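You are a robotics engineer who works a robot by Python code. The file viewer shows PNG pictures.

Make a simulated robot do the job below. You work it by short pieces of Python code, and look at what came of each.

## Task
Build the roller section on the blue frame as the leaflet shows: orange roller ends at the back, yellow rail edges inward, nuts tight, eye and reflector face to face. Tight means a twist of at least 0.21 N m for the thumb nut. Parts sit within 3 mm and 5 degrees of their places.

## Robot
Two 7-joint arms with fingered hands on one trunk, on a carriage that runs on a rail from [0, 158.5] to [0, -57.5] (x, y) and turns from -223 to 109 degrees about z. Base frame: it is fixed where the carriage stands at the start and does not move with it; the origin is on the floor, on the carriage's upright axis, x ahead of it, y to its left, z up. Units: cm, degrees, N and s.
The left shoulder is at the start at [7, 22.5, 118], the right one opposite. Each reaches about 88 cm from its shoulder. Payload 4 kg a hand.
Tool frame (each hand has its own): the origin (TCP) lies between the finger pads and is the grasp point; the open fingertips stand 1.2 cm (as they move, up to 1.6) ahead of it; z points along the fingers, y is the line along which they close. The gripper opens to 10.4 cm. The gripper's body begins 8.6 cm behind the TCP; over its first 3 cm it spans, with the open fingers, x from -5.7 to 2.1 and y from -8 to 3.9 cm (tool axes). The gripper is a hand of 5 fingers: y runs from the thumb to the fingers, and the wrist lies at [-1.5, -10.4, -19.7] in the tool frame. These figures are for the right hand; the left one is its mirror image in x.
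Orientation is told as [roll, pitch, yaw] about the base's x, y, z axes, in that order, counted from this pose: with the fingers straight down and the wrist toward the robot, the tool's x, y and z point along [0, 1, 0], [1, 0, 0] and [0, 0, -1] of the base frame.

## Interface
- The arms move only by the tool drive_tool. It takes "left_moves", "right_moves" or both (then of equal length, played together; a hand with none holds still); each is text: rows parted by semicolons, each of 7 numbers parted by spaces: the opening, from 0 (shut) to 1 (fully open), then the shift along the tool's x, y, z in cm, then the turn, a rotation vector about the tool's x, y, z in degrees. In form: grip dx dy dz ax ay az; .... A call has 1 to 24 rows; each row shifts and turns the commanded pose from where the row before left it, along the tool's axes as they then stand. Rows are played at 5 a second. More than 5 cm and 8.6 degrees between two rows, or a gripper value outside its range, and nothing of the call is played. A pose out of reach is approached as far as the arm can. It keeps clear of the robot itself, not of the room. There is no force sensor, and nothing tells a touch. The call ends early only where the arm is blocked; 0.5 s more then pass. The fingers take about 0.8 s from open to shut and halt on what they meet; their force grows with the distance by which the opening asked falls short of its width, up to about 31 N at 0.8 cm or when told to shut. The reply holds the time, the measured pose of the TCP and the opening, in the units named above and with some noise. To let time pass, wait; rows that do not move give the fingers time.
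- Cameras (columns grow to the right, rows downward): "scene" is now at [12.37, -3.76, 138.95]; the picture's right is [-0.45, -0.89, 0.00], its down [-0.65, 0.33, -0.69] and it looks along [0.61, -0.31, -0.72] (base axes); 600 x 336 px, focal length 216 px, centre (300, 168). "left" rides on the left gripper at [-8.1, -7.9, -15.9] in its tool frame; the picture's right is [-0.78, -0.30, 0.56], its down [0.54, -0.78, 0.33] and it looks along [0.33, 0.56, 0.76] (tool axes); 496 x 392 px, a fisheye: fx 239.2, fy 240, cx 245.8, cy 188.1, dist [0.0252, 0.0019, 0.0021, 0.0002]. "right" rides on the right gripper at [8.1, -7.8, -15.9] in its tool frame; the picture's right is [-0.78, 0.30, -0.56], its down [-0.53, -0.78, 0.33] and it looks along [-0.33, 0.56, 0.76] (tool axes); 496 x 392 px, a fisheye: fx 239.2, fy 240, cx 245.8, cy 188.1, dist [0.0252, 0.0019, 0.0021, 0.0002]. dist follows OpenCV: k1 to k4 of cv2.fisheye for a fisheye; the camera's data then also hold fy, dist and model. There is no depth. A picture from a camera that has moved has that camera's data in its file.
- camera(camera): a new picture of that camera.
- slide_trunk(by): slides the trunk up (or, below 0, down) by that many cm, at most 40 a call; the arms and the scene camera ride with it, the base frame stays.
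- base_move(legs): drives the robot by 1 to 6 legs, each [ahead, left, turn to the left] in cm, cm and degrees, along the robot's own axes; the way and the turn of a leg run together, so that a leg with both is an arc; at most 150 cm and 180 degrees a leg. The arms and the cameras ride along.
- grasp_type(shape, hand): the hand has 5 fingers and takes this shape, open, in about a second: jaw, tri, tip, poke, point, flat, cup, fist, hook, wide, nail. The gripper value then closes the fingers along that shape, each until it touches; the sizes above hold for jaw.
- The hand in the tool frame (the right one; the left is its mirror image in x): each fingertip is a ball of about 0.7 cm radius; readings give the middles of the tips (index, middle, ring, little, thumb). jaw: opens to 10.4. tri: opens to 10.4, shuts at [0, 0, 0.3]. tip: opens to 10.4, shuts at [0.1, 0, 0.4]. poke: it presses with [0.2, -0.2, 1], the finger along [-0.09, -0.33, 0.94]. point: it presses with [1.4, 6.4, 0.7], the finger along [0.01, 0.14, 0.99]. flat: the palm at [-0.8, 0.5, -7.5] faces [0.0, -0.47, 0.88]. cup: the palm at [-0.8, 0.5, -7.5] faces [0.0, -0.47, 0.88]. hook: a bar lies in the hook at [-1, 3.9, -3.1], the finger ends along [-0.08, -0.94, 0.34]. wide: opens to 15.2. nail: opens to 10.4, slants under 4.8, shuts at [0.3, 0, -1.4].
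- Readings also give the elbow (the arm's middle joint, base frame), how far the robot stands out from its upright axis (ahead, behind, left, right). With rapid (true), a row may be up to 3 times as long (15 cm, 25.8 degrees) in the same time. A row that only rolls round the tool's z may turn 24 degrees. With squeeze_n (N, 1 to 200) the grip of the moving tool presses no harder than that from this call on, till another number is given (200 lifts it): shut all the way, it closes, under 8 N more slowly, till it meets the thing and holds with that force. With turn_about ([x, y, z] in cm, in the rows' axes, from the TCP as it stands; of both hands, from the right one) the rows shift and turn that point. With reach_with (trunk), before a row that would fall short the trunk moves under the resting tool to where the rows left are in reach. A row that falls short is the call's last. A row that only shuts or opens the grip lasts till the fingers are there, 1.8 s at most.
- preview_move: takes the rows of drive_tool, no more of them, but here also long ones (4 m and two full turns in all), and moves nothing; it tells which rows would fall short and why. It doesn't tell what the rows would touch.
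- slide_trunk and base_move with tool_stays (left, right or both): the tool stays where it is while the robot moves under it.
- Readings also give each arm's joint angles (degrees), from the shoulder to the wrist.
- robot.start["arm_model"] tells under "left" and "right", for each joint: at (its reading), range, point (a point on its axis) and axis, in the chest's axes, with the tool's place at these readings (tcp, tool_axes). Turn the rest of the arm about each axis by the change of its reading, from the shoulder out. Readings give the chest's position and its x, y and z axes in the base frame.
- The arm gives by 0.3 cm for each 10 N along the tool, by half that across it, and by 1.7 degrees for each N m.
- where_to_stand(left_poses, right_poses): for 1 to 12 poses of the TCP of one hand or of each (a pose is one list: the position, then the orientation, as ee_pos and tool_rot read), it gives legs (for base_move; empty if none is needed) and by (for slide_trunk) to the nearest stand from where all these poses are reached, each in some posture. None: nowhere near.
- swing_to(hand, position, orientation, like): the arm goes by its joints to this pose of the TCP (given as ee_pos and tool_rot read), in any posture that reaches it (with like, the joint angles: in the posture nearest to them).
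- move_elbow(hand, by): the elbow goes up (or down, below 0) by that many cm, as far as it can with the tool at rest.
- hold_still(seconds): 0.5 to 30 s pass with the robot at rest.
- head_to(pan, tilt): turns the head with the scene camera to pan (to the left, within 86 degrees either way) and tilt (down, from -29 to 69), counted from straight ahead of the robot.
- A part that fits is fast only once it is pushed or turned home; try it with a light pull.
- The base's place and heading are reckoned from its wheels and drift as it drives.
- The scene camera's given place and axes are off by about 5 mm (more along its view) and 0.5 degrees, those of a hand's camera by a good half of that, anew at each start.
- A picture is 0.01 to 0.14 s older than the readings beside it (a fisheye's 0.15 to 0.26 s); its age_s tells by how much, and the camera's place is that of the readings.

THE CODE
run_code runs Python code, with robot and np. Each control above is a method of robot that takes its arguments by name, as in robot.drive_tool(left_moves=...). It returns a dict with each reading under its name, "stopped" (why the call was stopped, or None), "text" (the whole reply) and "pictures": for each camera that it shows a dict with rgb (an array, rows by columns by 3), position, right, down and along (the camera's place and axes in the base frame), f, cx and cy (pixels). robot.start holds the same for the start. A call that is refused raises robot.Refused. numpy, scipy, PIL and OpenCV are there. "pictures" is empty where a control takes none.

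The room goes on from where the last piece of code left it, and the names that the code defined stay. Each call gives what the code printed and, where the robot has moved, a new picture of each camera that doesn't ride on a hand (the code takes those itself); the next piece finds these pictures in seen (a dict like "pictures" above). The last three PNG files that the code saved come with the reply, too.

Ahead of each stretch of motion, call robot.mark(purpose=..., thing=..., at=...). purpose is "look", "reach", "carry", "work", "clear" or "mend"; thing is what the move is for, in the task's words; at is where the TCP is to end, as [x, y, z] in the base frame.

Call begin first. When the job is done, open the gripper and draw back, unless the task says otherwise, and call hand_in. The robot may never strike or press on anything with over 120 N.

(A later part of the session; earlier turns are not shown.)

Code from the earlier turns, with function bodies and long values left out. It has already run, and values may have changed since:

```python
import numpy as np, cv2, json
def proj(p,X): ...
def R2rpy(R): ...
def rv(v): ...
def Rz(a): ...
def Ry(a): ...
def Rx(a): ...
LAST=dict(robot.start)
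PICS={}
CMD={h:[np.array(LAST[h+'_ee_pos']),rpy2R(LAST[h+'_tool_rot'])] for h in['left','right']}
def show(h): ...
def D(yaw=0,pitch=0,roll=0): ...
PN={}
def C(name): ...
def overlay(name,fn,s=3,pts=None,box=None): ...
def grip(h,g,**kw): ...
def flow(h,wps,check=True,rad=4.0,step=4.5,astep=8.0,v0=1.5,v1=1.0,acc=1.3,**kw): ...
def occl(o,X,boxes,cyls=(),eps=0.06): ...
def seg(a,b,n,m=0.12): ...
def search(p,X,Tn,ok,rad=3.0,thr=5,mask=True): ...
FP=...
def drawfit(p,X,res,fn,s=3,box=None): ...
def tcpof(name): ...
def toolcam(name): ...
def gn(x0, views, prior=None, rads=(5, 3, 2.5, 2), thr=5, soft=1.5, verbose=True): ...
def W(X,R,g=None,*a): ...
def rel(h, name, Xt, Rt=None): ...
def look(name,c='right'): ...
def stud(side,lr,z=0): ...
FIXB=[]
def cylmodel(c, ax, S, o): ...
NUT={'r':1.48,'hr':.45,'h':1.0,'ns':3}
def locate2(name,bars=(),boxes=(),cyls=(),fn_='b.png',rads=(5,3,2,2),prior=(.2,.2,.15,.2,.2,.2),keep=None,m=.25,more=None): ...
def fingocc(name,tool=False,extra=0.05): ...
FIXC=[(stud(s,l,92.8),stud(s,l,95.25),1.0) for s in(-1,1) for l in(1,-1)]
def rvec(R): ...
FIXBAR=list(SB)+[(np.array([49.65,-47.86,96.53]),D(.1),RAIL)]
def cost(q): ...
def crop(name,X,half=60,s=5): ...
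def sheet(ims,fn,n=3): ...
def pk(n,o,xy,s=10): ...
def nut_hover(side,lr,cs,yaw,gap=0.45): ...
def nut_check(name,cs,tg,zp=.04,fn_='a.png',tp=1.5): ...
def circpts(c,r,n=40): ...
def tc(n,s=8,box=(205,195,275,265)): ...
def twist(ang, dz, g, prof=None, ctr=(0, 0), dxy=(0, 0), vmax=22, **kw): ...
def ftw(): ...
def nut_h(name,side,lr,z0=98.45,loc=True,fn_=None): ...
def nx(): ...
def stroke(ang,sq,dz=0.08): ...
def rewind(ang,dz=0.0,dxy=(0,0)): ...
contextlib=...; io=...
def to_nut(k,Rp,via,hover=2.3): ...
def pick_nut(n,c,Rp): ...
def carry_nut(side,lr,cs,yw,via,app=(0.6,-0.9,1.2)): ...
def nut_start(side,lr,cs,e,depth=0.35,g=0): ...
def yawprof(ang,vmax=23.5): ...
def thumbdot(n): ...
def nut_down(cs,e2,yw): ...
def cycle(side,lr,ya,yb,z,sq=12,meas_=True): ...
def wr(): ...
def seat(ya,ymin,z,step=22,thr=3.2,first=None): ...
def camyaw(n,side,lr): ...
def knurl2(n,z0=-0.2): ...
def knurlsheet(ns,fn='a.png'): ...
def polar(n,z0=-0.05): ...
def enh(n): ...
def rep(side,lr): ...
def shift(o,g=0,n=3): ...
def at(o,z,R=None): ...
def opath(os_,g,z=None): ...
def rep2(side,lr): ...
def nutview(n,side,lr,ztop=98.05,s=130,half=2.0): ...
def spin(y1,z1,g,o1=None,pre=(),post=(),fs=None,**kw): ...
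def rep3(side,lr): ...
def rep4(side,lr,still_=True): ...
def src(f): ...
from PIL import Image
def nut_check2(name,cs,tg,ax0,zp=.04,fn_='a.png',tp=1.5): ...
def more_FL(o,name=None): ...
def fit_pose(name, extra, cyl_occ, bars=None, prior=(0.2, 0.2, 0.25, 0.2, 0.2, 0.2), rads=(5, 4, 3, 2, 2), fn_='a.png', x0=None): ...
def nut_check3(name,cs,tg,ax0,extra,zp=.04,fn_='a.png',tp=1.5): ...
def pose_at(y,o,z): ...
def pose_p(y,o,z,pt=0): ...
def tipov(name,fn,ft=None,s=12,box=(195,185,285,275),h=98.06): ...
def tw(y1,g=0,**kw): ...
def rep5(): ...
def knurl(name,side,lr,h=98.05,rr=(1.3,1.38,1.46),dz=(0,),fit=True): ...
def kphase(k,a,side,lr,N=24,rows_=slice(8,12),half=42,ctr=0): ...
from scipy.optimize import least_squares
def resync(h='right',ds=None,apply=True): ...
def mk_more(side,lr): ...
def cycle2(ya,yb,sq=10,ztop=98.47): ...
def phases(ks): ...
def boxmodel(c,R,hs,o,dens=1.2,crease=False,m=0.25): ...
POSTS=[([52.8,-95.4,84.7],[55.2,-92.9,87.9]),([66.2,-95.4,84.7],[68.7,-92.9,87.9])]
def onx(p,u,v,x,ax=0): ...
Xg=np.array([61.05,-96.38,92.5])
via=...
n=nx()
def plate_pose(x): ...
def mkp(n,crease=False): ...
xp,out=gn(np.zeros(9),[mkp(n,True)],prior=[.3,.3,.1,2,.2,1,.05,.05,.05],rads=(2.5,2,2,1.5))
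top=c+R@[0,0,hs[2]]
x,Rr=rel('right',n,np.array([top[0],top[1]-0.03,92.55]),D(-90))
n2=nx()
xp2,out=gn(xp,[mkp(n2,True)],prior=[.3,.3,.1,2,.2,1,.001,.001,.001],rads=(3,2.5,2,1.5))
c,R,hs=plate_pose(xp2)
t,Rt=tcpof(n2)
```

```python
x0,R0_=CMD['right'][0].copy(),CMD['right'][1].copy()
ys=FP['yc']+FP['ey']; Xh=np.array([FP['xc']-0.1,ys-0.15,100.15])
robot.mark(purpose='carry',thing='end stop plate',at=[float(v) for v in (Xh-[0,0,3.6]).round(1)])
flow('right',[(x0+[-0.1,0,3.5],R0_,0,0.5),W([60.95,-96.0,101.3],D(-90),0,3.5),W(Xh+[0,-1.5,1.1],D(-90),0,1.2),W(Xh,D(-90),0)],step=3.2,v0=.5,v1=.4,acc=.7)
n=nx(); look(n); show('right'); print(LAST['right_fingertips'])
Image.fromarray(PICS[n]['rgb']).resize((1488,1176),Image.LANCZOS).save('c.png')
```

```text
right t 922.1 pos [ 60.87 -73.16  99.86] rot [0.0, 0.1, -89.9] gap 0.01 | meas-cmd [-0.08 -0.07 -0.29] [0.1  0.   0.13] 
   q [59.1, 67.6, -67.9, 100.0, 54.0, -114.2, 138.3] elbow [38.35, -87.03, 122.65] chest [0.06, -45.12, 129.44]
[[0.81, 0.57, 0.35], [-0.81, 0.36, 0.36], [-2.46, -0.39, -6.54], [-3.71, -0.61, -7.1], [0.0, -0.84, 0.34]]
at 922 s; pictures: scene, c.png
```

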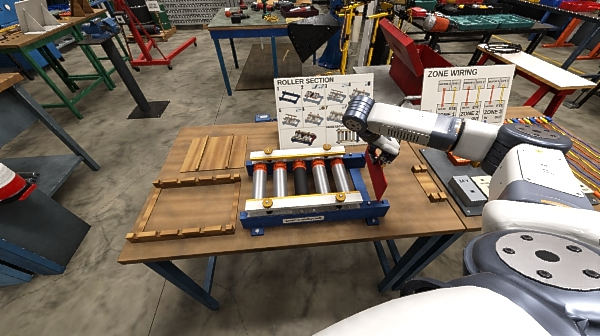

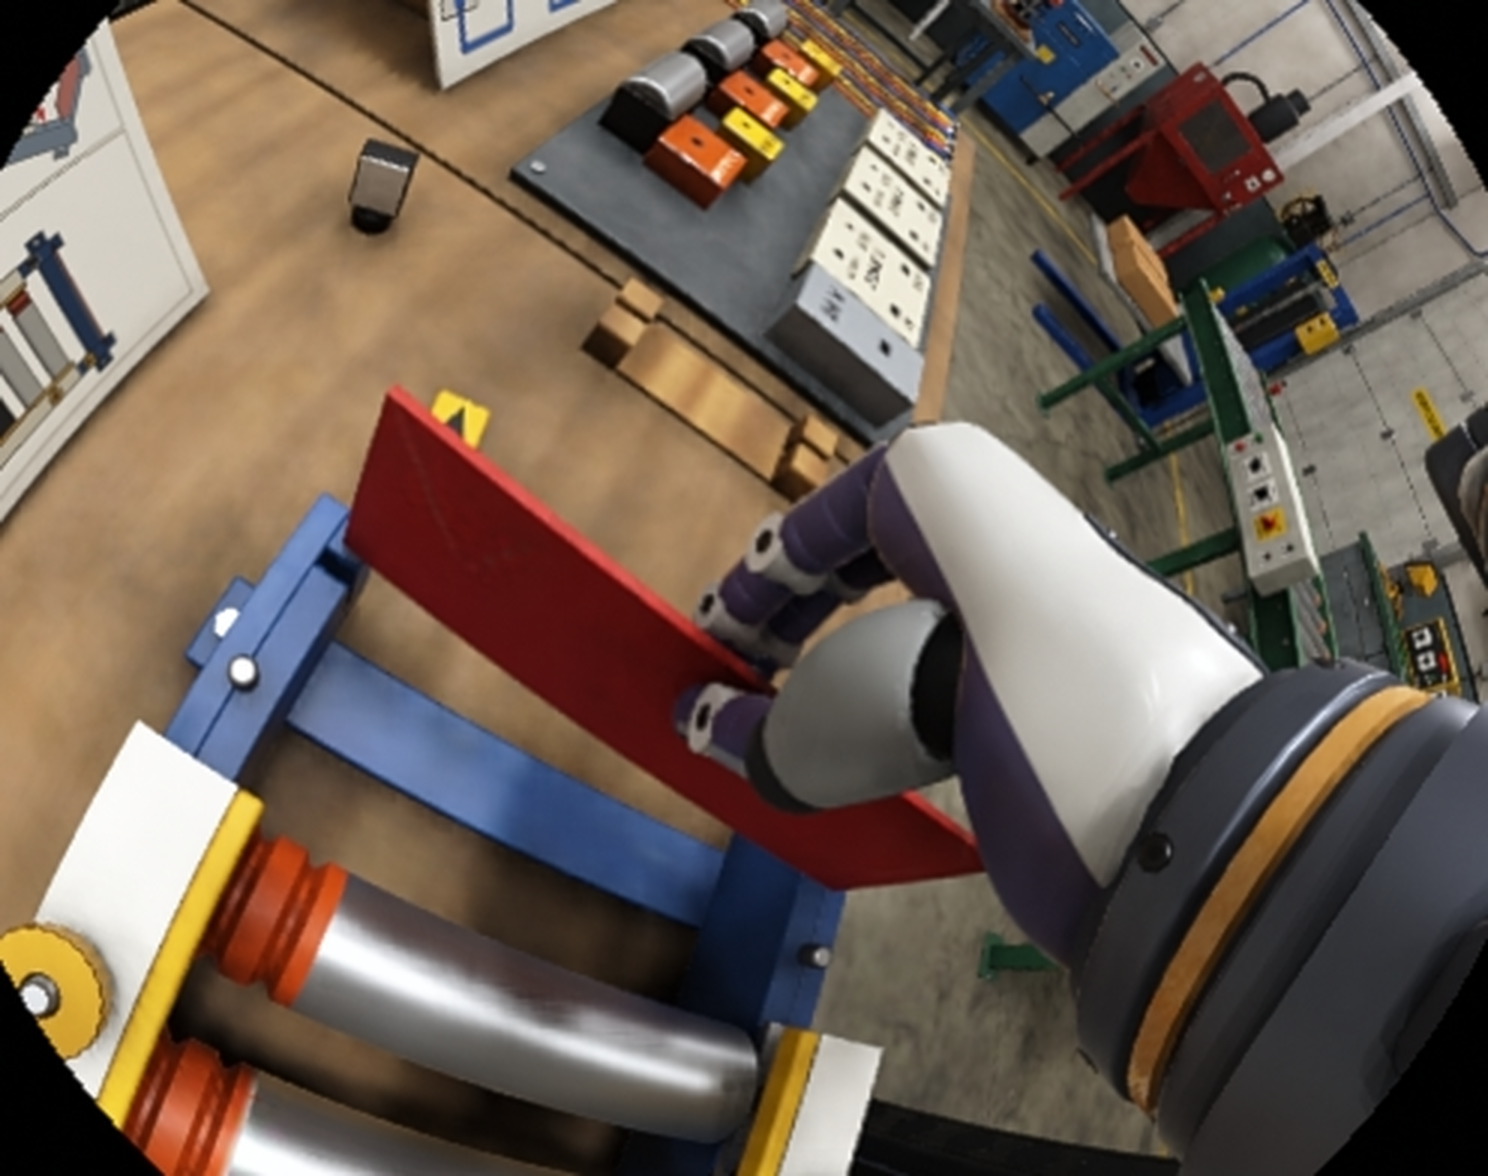

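```python
PHs=np.array([11.27,0.165,4.155])
R_pt0=D(-90).T   # plate axes (world-aligned) in the tool frame at yaw -90
def plate_tool(x): return np.array([0.1,-0.2,2.85])+x[:3], rv(x[3:6])@R_pt0
def fit_plate(name,x0,corners=None,fn_='a.png',rads=(3,2,2,1.5),prior=(.3,.3,.3,3,2,3)):
    p=toolcam(name); x=np.array(x0,float)
    if corners is not None:
        def f(x):
            c,R=plate_tool(x); return np.r_[np.concatenate([proj(p,c+R@(PHs*s))-uv for s,uv in corners]),(x-x0)/np.array([.3,.15,.3,4,2,6])*.7]
        x=least_squares(f,x).x; print('corners',x.round(2))
    oc=fingocc(name,True)
    def fn(x):
        c,R=plate_tool(x); X,Tn,v=boxmodel(c,R,PHs,p['position'])
        X2,T2=seg(c+R@(PHs*[-1,1,1]),c+R@(PHs*[1,1,1]),40,.0125); X=np.r_[X,X2];Tn=np.r_[Tn,T2];v=np.r_[v,np.ones(40,bool)]
        return X,Tn,v&~occl(p['position'],X,[],oc,.02)
    x,out=gn(x,[(p,fn,PMASK)],prior=prior,rads=rads)
    if fn_: drawfit(*out[0],fn_,6,(90,115,340,310))
    return x
PMASK=np.zeros((392,496),np.uint8)
cv2.fillPoly(PMASK,[np.array([[222,224],[228,195],[255,160],[300,135],[496,130],[496,392],[360,392],[332,300],[318,266],[300,268],[270,274],[250,266],[238,255],[222,246]])],1)
xt=fit_plate(n,np.zeros(6),[(np.array([1,-1,1]),np.array([395,386])/3-.33),(np.array([1,1,-1]),np.array([344,544])/3-.33),(np.array([-1,1,-1]),np.array([837,891])/3-.33)])
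def plate_world(name,xt):
    t,Rt=tcpof(name); c,R=plate_tool(xt); return t+Rt@c,Rt@R
def locate_with_plate(name,xt,fn_='b.png'):
    for it in range(2):
        c,R=plate_world(name,xt); o=C(name)['position']
        keep=lambda X:~occl(R.T@(o-c),(X-c)@R,[(-PHs-.25,PHs+.25)],(),.02)
        def more(o):
            Xs,Ts,vs=[],[],[]
            for s_,l_ in [(1,-1),(-1,-1)]:
                X,Tn,v=cylmodel(stud(s_,l_,98.06),[0,0,-1.],NUT,o); Xs.append(X);Ts.append(Tn);vs.append(v)
            return np.concatenate(Xs),np.concatenate(Ts),np.concatenate(vs)
        with contextlib.redirect_stdout(io.StringIO()) if it==0 else contextlib.nullcontext():
            locate2(name,FIXBAR,FIXB,FIXC,fn_=fn_,keep=keep)
    c,R=plate_world(name,xt)
    B=np.array([c+R@(PHs*[s,0,-1]) for s in(1,-1)]); e=B-np.array([[FP['xc']+11.27,ys,92.4],[FP['xc']-11.27,ys,92.4]])
    print('bottom corners - slot mouths: back',e[0].round(2),'front',e[1].round(2),'plate rotvec',rvec(R).round(2)); return c,R,e
c,R,e=locate_with_plate(n,xt)
```

```text
corners [-0.04 -0.06 -0.06  4.02 -1.4   7.05]
fit [-0.01 -0.1  -0.1   4.35 -0.8   6.97] sd [0.02 0.03 0.05 0.14 0.27 0.15] [(92, 0.09)]
fit [ 0.05 -0.04 -0.04  0.05  0.31  0.05] sd [0.02 0.02 0.03 0.11 0.13 0.06] [(52, 0.25)]
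bottom corners - slot mouths: back [-0.19 -0.89  0.23] front [-0.02  1.76  0.77] plate rotvec [ 4.51  1.09 -6.81]
at 922 s; pictures: a.png, b.png
```

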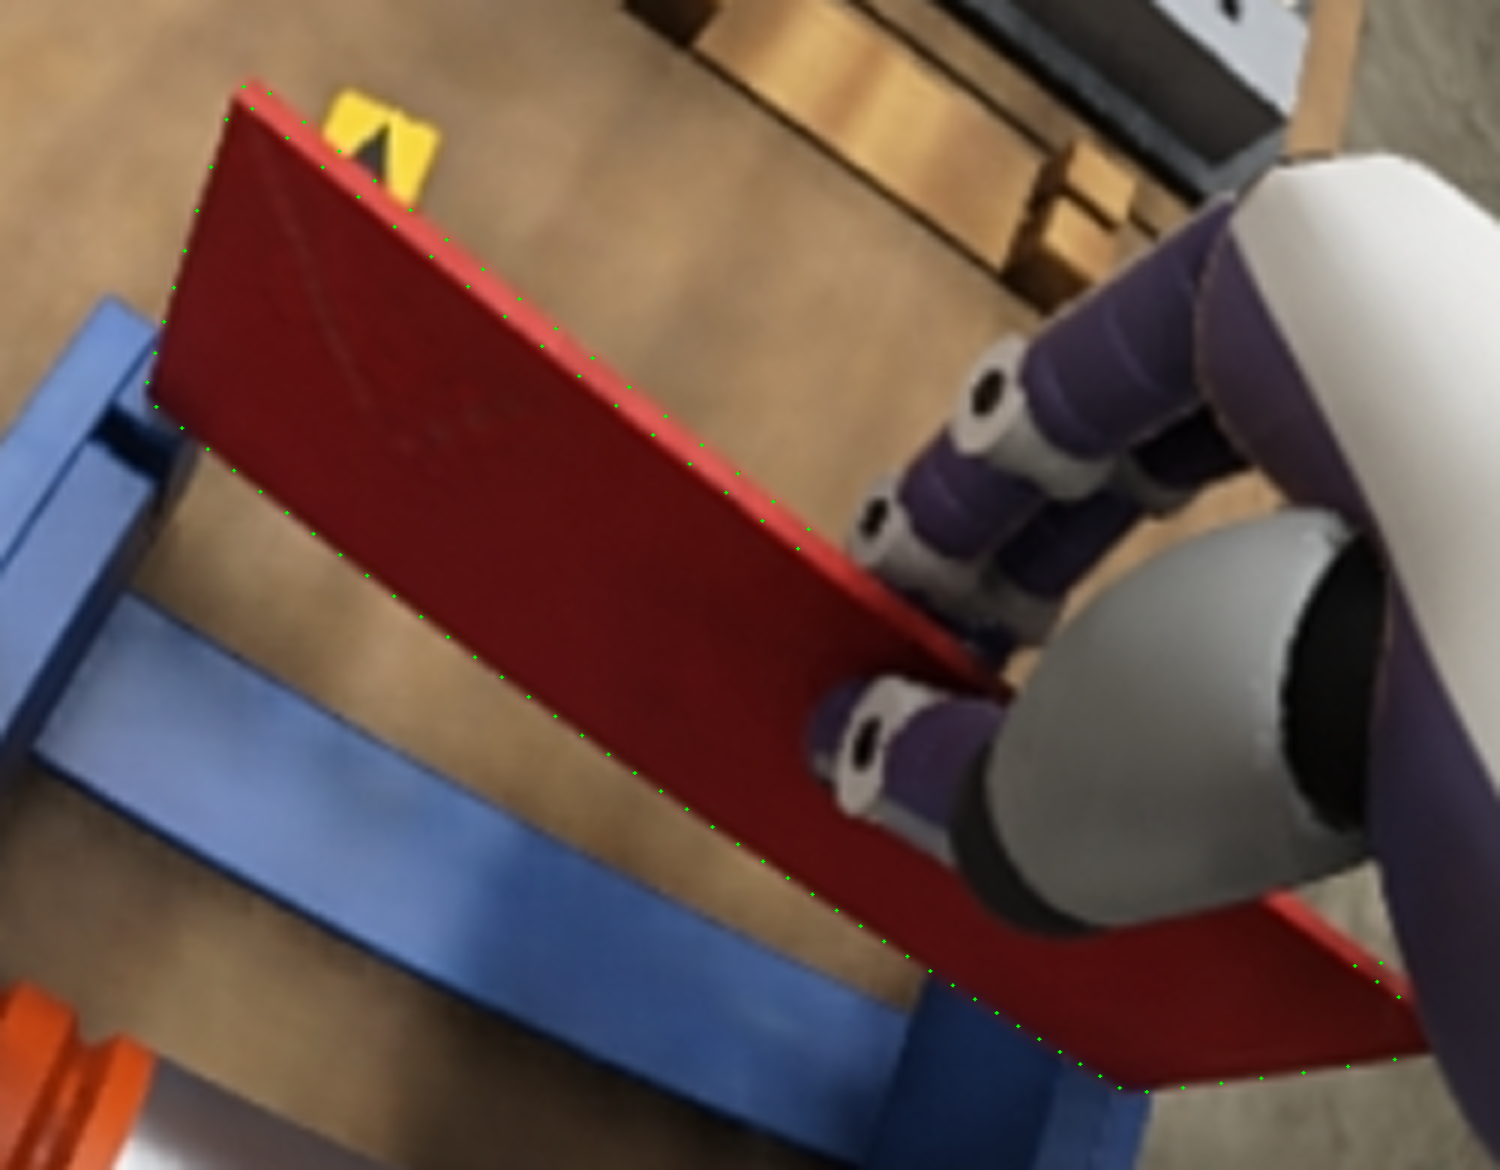

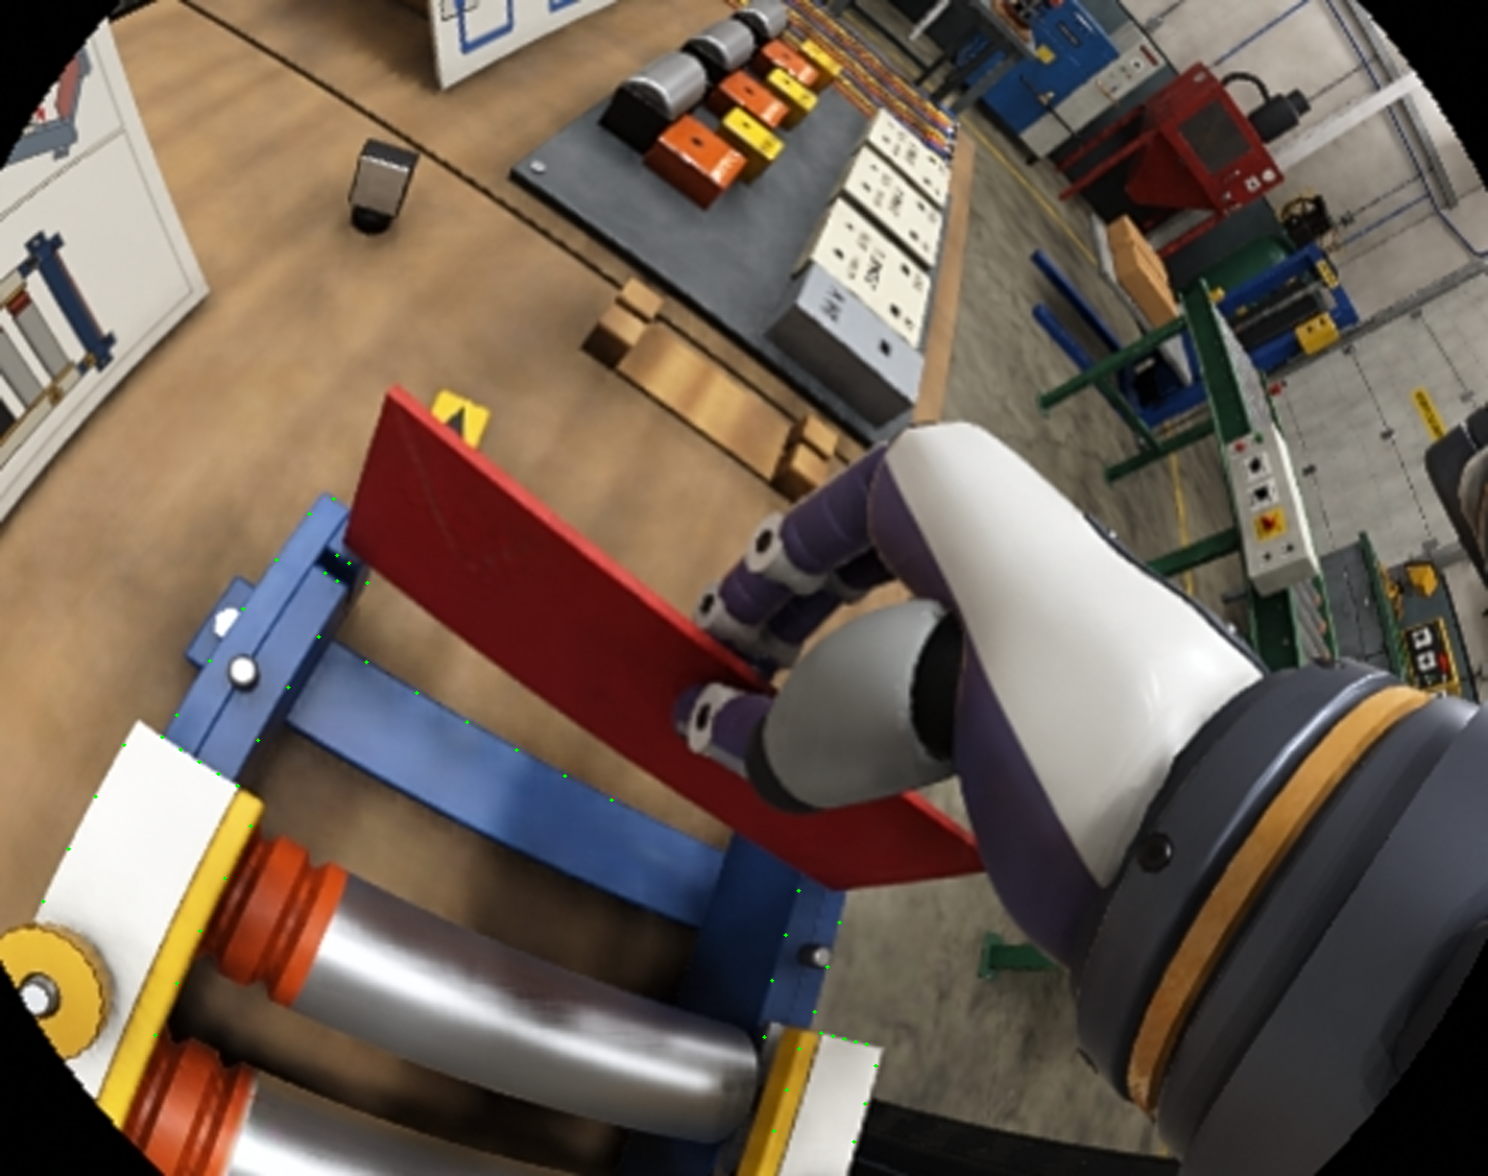

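```python
def plate_cmd(name,xt,Bc,Rw):
    # command that puts the plate's bottom-edge middle at Bc with plate axes Rw
    c,R=plate_tool(xt); Rt=Rw@R.T; X=np.array(Bc)-Rt@(c+R@(PHs*[0,0,-1])); return rel('right',name,X,Rt)
x,Rr=plate_cmd(n,xt,[FP['xc'],ys,92.4+0.6],Ry(1.0))
print(x-CMD['right'][0],R2rpy(Rr))
x0,R0_=CMD['right'][0].copy(),CMD['right'][1].copy()
flow('right',[(x,Rr,0)],step=.4,astep=3,v0=.3,v1=.3,acc=.2)
n=nx(); look(n); show('right'); print(LAST['right_fingertips'])
xt=fit_plate(n,xt,rads=(4,3,2,1.5)); c,R,e=locate_with_plate(n,xt,fn_=None)
sheet([crop(n,[72,ys,92.4],25,14),crop(n,[50,ys,92.4],25,14)],'b.png',2)
```

```text
[0.13719192 0.10554276 0.12719355] [ -0.20906879  -4.48020557 -83.18939386]
right t 923.9 pos [ 60.96 -73.28 100.14] rot [-0.3, -4.5, -83.1] gap 0.01 | meas-cmd [-0.13 -0.3  -0.14] [-0.03  0.09  0.08] 
   q [59.8, 67.2, -70.1, 102.4, 48.7, -115.4, 133.8] elbow [38.35, -86.65, 122.66] chest [0.06, -45.12, 129.44]
[[0.81, 0.57, 0.35], [-0.81, 0.36, 0.36], [-2.46, -0.39, -6.54], [-3.71, -0.61, -7.1], [0.0, -0.84, 0.34]]
fit [-0.02 -0.12 -0.11  4.63 -0.73  6.92] sd [0.02 0.03 0.05 0.15 0.27 0.15] [(92, 0.09)]
fit [ 0.03 -0.04 -0.02  0.4   0.35 -0.13] sd [0.02 0.02 0.03 0.1  0.13 0.06] [(51, 0.28)]
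bottom corners - slot mouths: back [-0.11 -0.13  0.54] front [-0.11 -0.05  0.98] plate rotvec [ 0.55  1.1  -0.2 ]
at 924 s; pictures: scene, a.png, b.png
```

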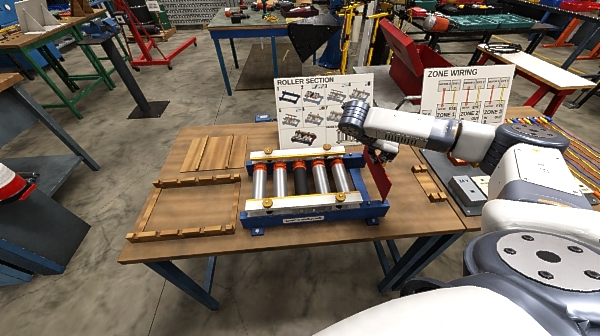

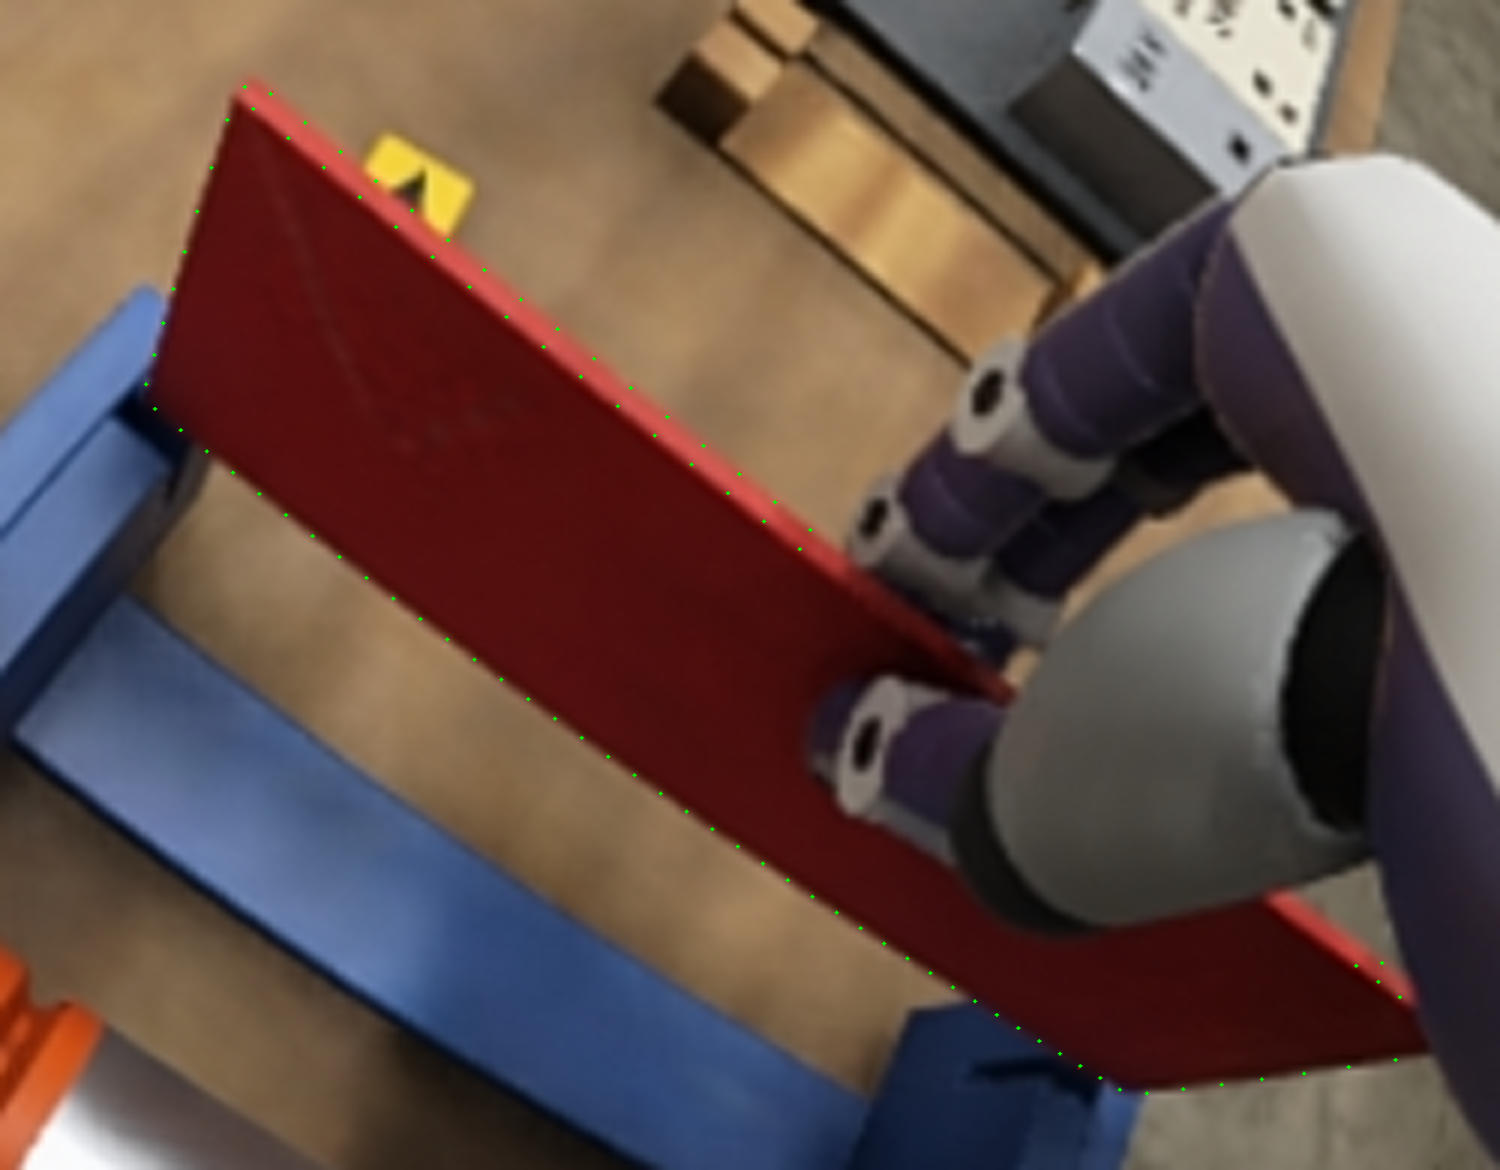

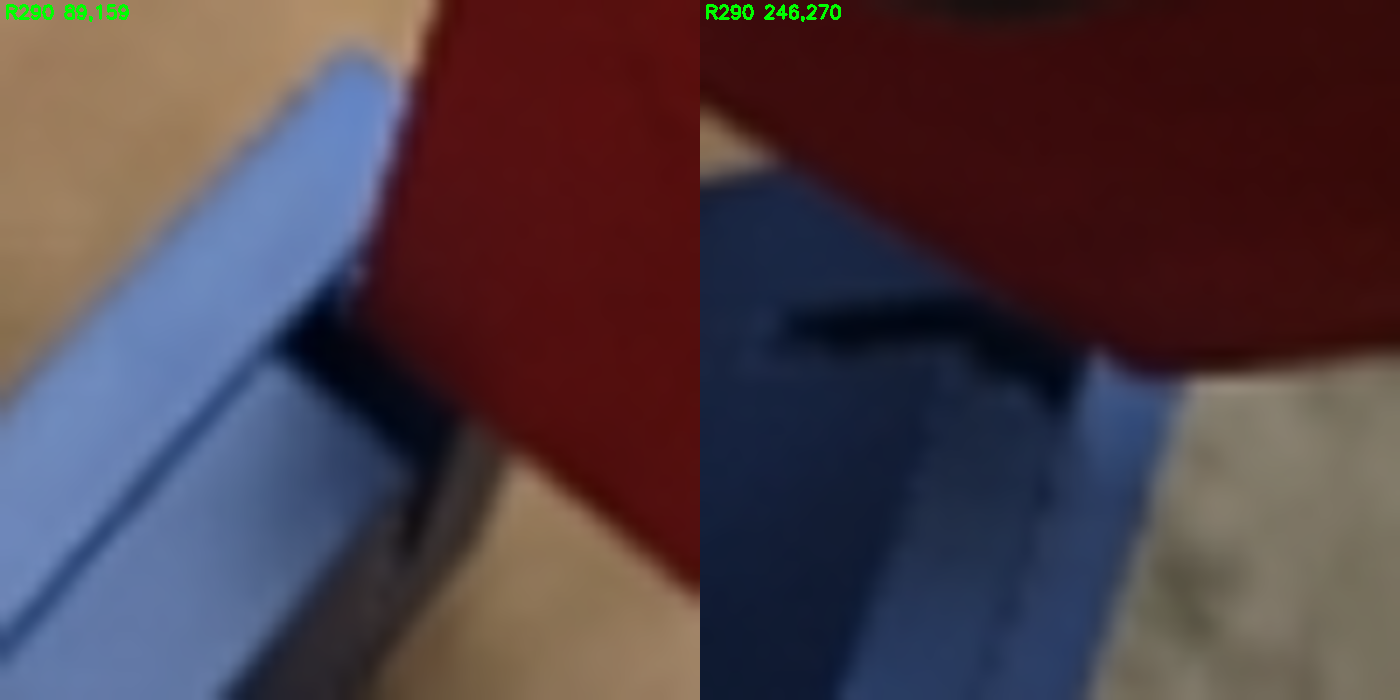

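```python
def slot_ov(name,xt,fn='b.png'):
    c,R=plate_world(name,xt); ims=[]
    for sg in(1,-1):
        xi,xo=FP['xc']+sg*FP['wi'],FP['xc']+sg*FP['wm']; w=.28
        pts={'m':np.array([[xi,ys+w,92.4],[xo,ys+w,92.4],[xo,ys-w,92.4],[xi,ys-w,92.4],[xi,ys-w,89.4],[xi,ys+w,89.4],[xi,ys+w,92.4]]),
             'p':np.array([c+R@(PHs*s) for s in([sg,1,0],[sg,1,-1],[sg*.8,1,-1])])}
        u,v=proj(C(name),np.array([xi,ys,92.0])).astype(int)
        overlay(name,'t.png',14,pts,(u-25,v-25,u+25,v+25)); ims.append(np.array(Image.open('t.png')))
    Image.fromarray(np.hstack(ims)).save(fn)
x0,R0_=CMD['right'][0].copy(),CMD['right'][1].copy()
flow('right',[(x0+[0.09,0.05,-0.45],Rz(0.15)@R0_,0)],step=.25,v0=.2,v1=.2,acc=.1)
n=nx(); look(n); show('right')
xt=fit_plate(n,xt,fn_=None); c,R,e=locate_with_plate(n,xt,fn_=None); slot_ov(n,xt)
```

```text
right t 925.3 pos [ 61.06 -73.08  99.84] rot [-0.3, -4.5, -83.1] gap 0.01 | meas-cmd [-0.12 -0.15  0.01] [-0.03  0.09 -0.07] 
   q [59.5, 66.7, -70.2, 102.0, 48.4, -115.1, 133.9] elbow [38.66, -86.92, 122.33] chest [0.07, -45.12, 129.44]
fit [-0.03 -0.14 -0.14  4.56 -0.51  6.82] sd [0.02 0.03 0.05 0.15 0.28 0.16] [(92, 0.09)]
fit [-0.04 -0.04 -0.1   0.4   0.36 -0.1 ] sd [0.02 0.02 0.03 0.1  0.13 0.06] [(49, 0.29)]
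bottom corners - slot mouths: back [-0.02  0.06  0.23] front [-0.02  0.09  0.58] plate rotvec [ 0.5   0.89 -0.09]
at 925 s; pictures: scene, t.png, b.png
```

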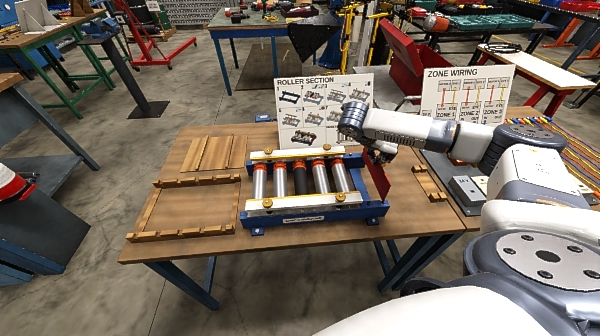

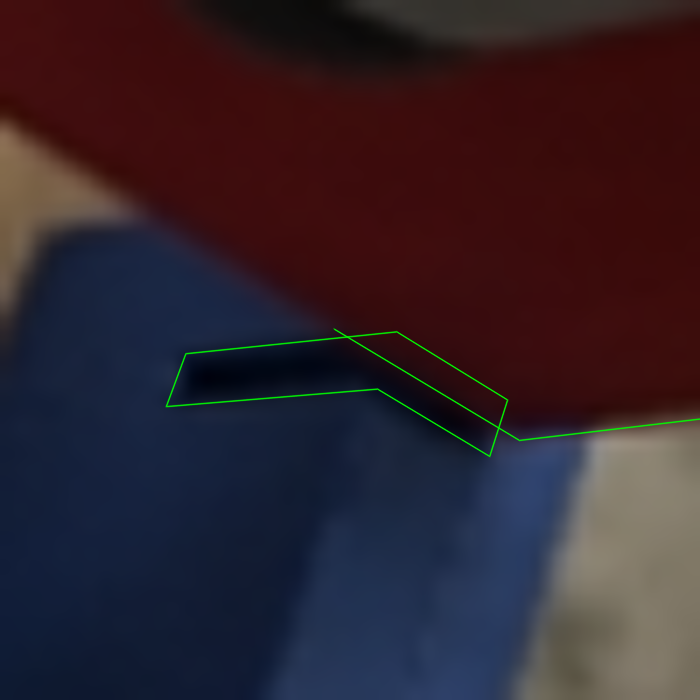

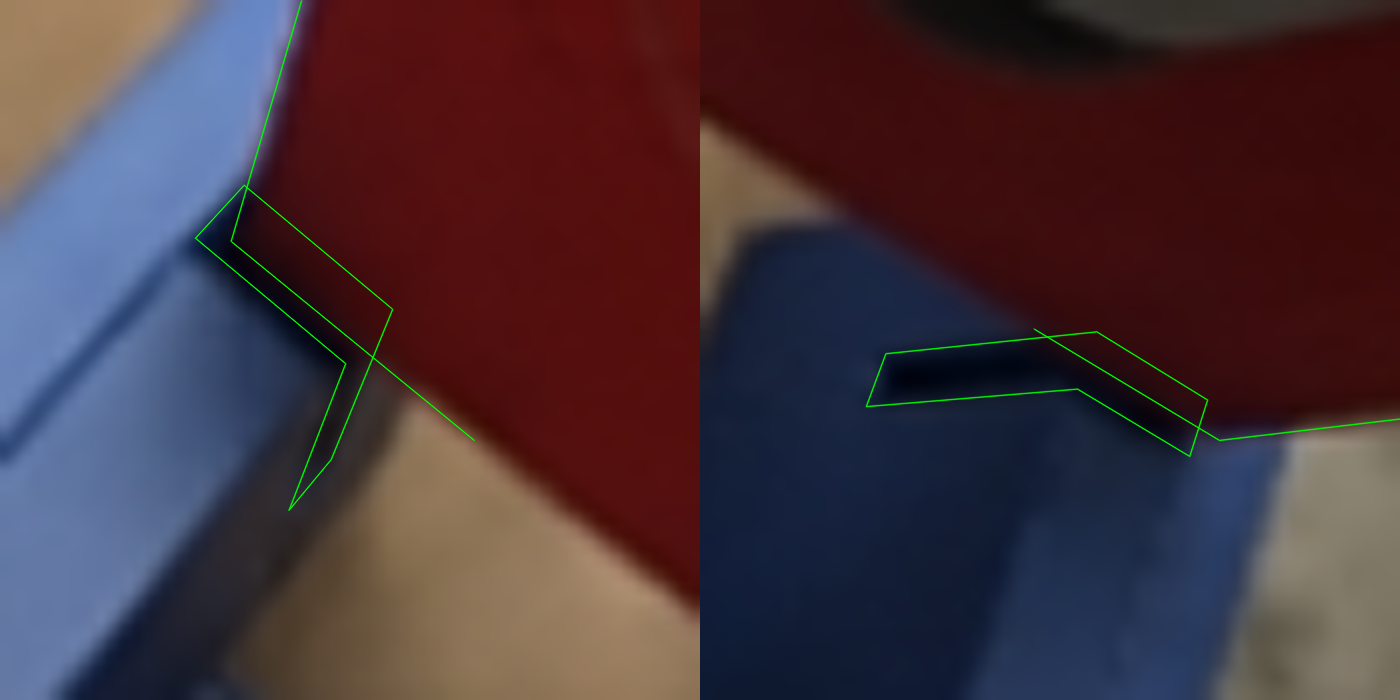

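```python
x0,R0_=CMD['right'][0].copy(),CMD['right'][1].copy()
flow('right',[(x0+[-0.02,-0.12,-0.12],R0_,0,.05),(x0+[-0.02,-0.12,-1.1],R0_,0)],step=.25,v0=.15,v1=.2,acc=.1)
n=nx(); look(n); show('right'); print(LAST['right_fingertips'])
xt=fit_plate(n,xt,fn_='a.png',rads=(4,3,2,1.5)); c,R,e=locate_with_plate(n,xt,fn_=None); slot_ov(n,xt)
```

```text
right t 927.3 pos [ 61.13 -73.27  98.68] rot [-0.4, -4.3, -83.2] gap 0.01 | meas-cmd [-0.03 -0.22 -0.05] [ 0.16  0.21 -0.18] 
   q [58.4, 66.5, -70.6, 101.2, 47.8, -113.7, 134.2] elbow [38.87, -86.42, 121.82] chest [0.06, -45.11, 129.44]
[[0.81, 0.57, 0.35], [-0.81, 0.36, 0.36], [-2.46, -0.39, -6.54], [-3.71, -0.61, -7.1], [0.0, -0.84, 0.34]]
fit [-0.23 -0.33 -0.42  5.19 -0.79  5.45] sd [0.03 0.04 0.07 0.24 0.46 0.21] [(75, 0.66)]
fit [ 0.04 -0.04 -0.08  0.32  0.37 -0.05] sd [0.02 0.01 0.03 0.1  0.13 0.06] [(48, 0.21)]
bottom corners - slot mouths: back [-0.24  0.37 -0.73] front [-0.22 -0.14 -0.2 ] plate rotvec [1.13 1.36 1.29]
at 927 s; pictures: scene, a.png, t.png, b.png
```

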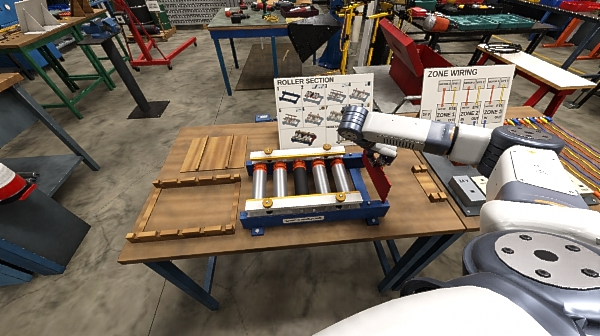

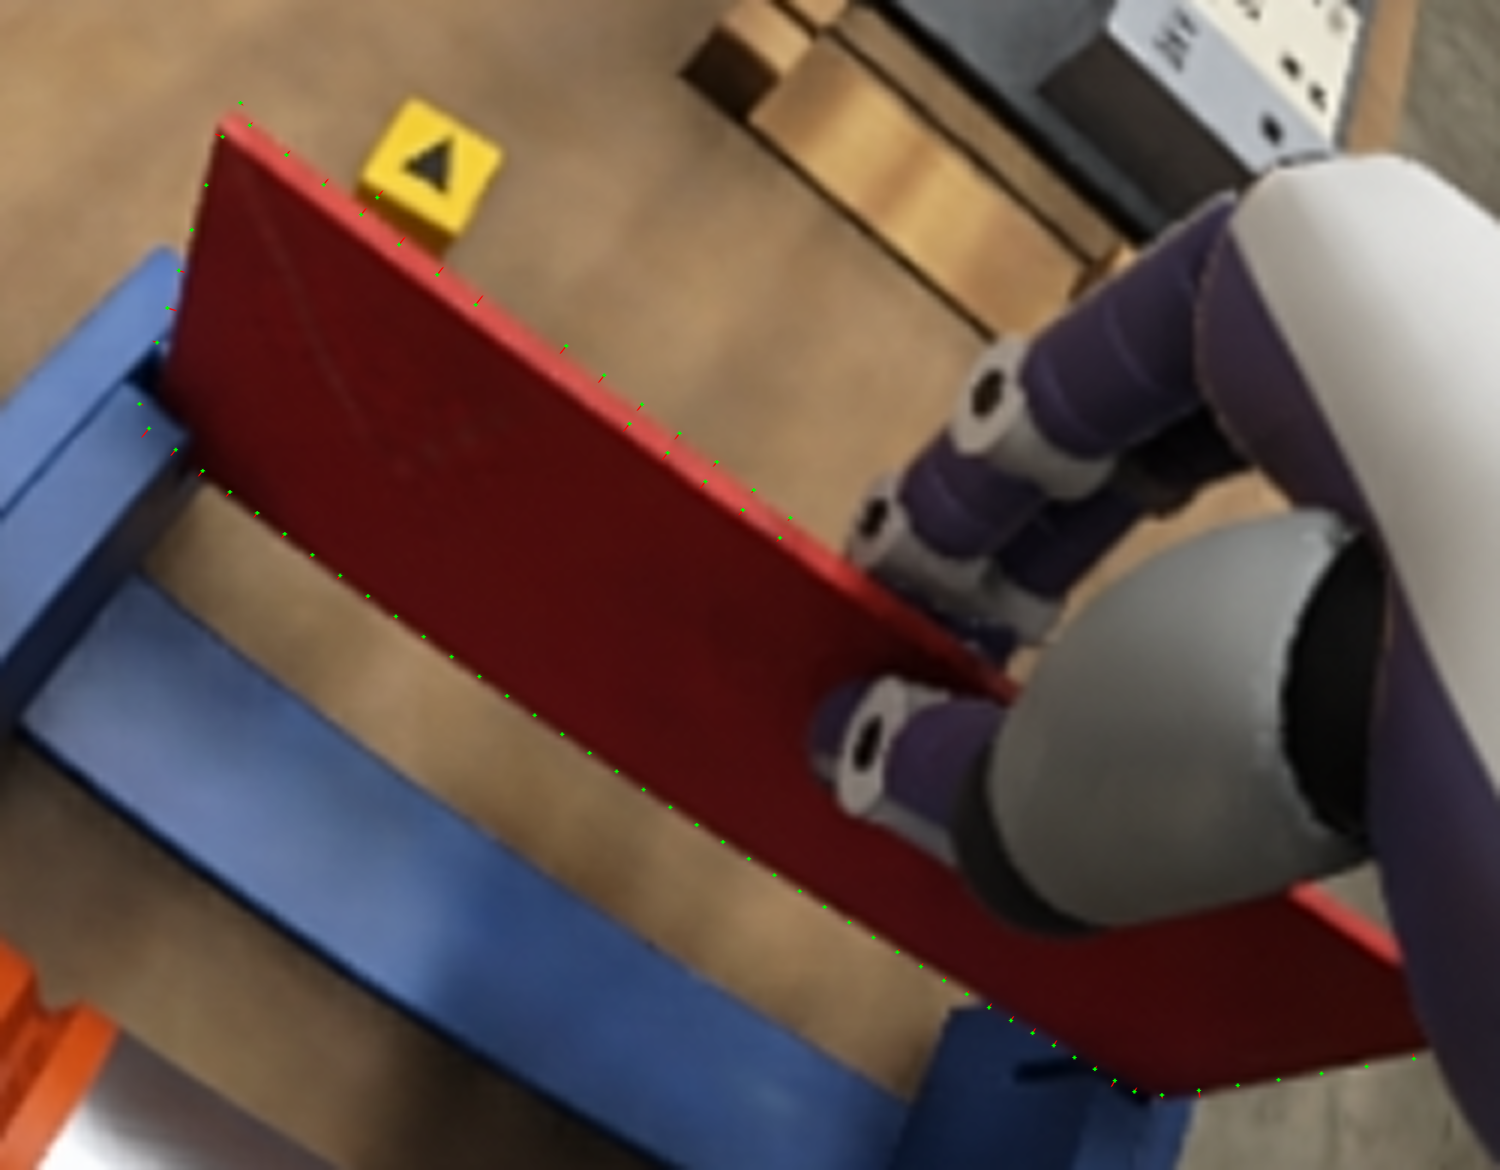

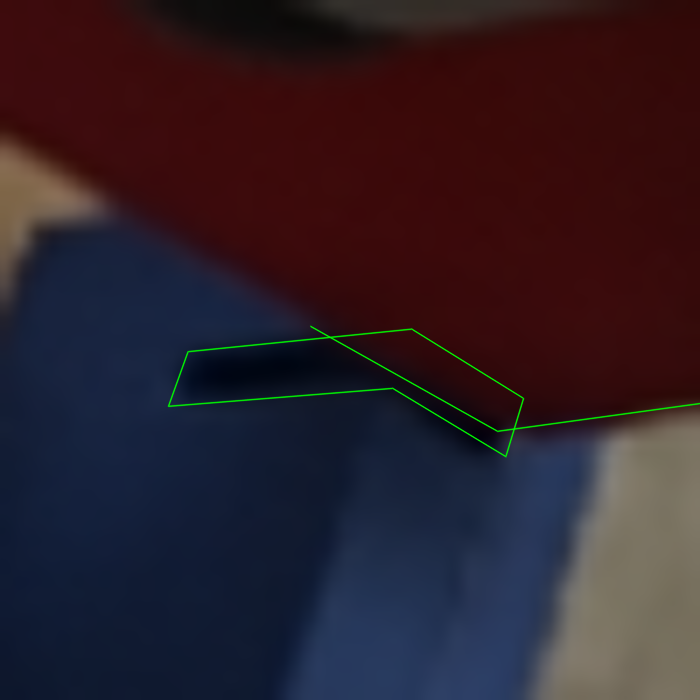

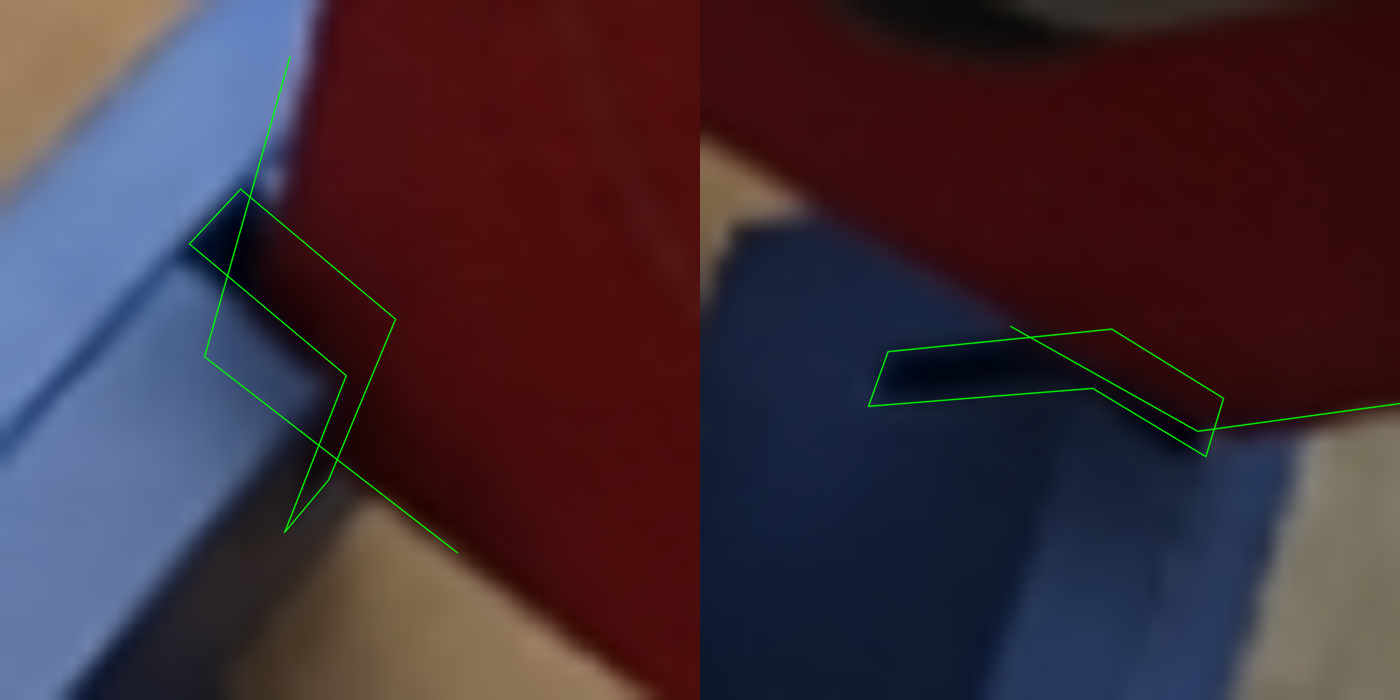

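```python
BEAM=[([FP['xc']+sg*a if sg>0 else FP['xc']-b,y0,86],[FP['xc']+sg*b if sg>0 else FP['xc']-a,y1,92.45]) for sg in(1,-1) for a,b in[(9.9,12.7)] for y0,y1 in[(ys+0.2,-60),(-75,ys-.2)]]
def fit_plate(name,x0,corners=None,fn_='a.png',rads=(3,2,2,1.5),prior=(.3,.3,.3,3,3,3),world=True):
    p=toolcam(name); x=np.array(x0,float); t,Rt=tcpof(name); ow=C(name)['position']
    if corners is not None:
        def f(x):
            c,R=plate_tool(x); return np.r_[np.concatenate([proj(p,c+R@(PHs*s))-uv for s,uv in corners]),(x-x0)/np.array([.5,.1,.2,2,5,1])*.7]
        x=least_squares(f,x).x; print('corners',x.round(2))
    oc=fingocc(name,True)
    def fn(x):
        c,R=plate_tool(x); X,Tn,v=boxmodel(c,R,PHs,p['position'])
        X2,T2=seg(c+R@(PHs*[-1,1,1]),c+R@(PHs*[1,1,1]),40,.0125); X=np.r_[X,X2];Tn=np.r_[Tn,T2];v=np.r_[v,np.ones(40,bool)]
        Xw=t+X@Rt.T; v=v&~((np.abs(Xw[:,0]-FP['xc'])>9.2)&(Xw[:,2]<92.7))
        return X,Tn,v&~occl(p['position'],X,[],oc,.02)
    x,out=gn(x,[(p,fn,PMASK)],prior=prior,rads=rads)
    if fn_: drawfit(*out[0],fn_,6,(90,115,340,310))
    return x
xprev=np.array([-0.03,-0.14,-0.14,4.56,-0.51,6.82])
xt=fit_plate(n,xprev,[(np.array([1,-1,1]),np.array([233,110])/6+[90,115]-.42),(np.array([-1,1,-1]),np.array([1168,1098])/6+[90,115]-.42)])
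c,R,e=locate_with_plate(n,xt,fn_=None); slot_ov(n,xt)
```

```text
corners [-0.16 -0.14 -0.14  4.45 -4.36  6.69]
fit [-0.17 -0.18 -0.13  5.74 -4.1   6.43] sd [0.03 0.03 0.06 0.21 0.43 0.21] [(78, 0.12)]
fit [ 0.04 -0.04 -0.08  0.32  0.37 -0.05] sd [0.02 0.01 0.03 0.1  0.13 0.06] [(48, 0.21)]
bottom corners - slot mouths: back [-0.44  0.03 -1.65] front [-0.36 -0.07  0.18] plate rotvec [1.48 4.66 0.19]
at 927 s; pictures: a.png, t.png, b.png
```

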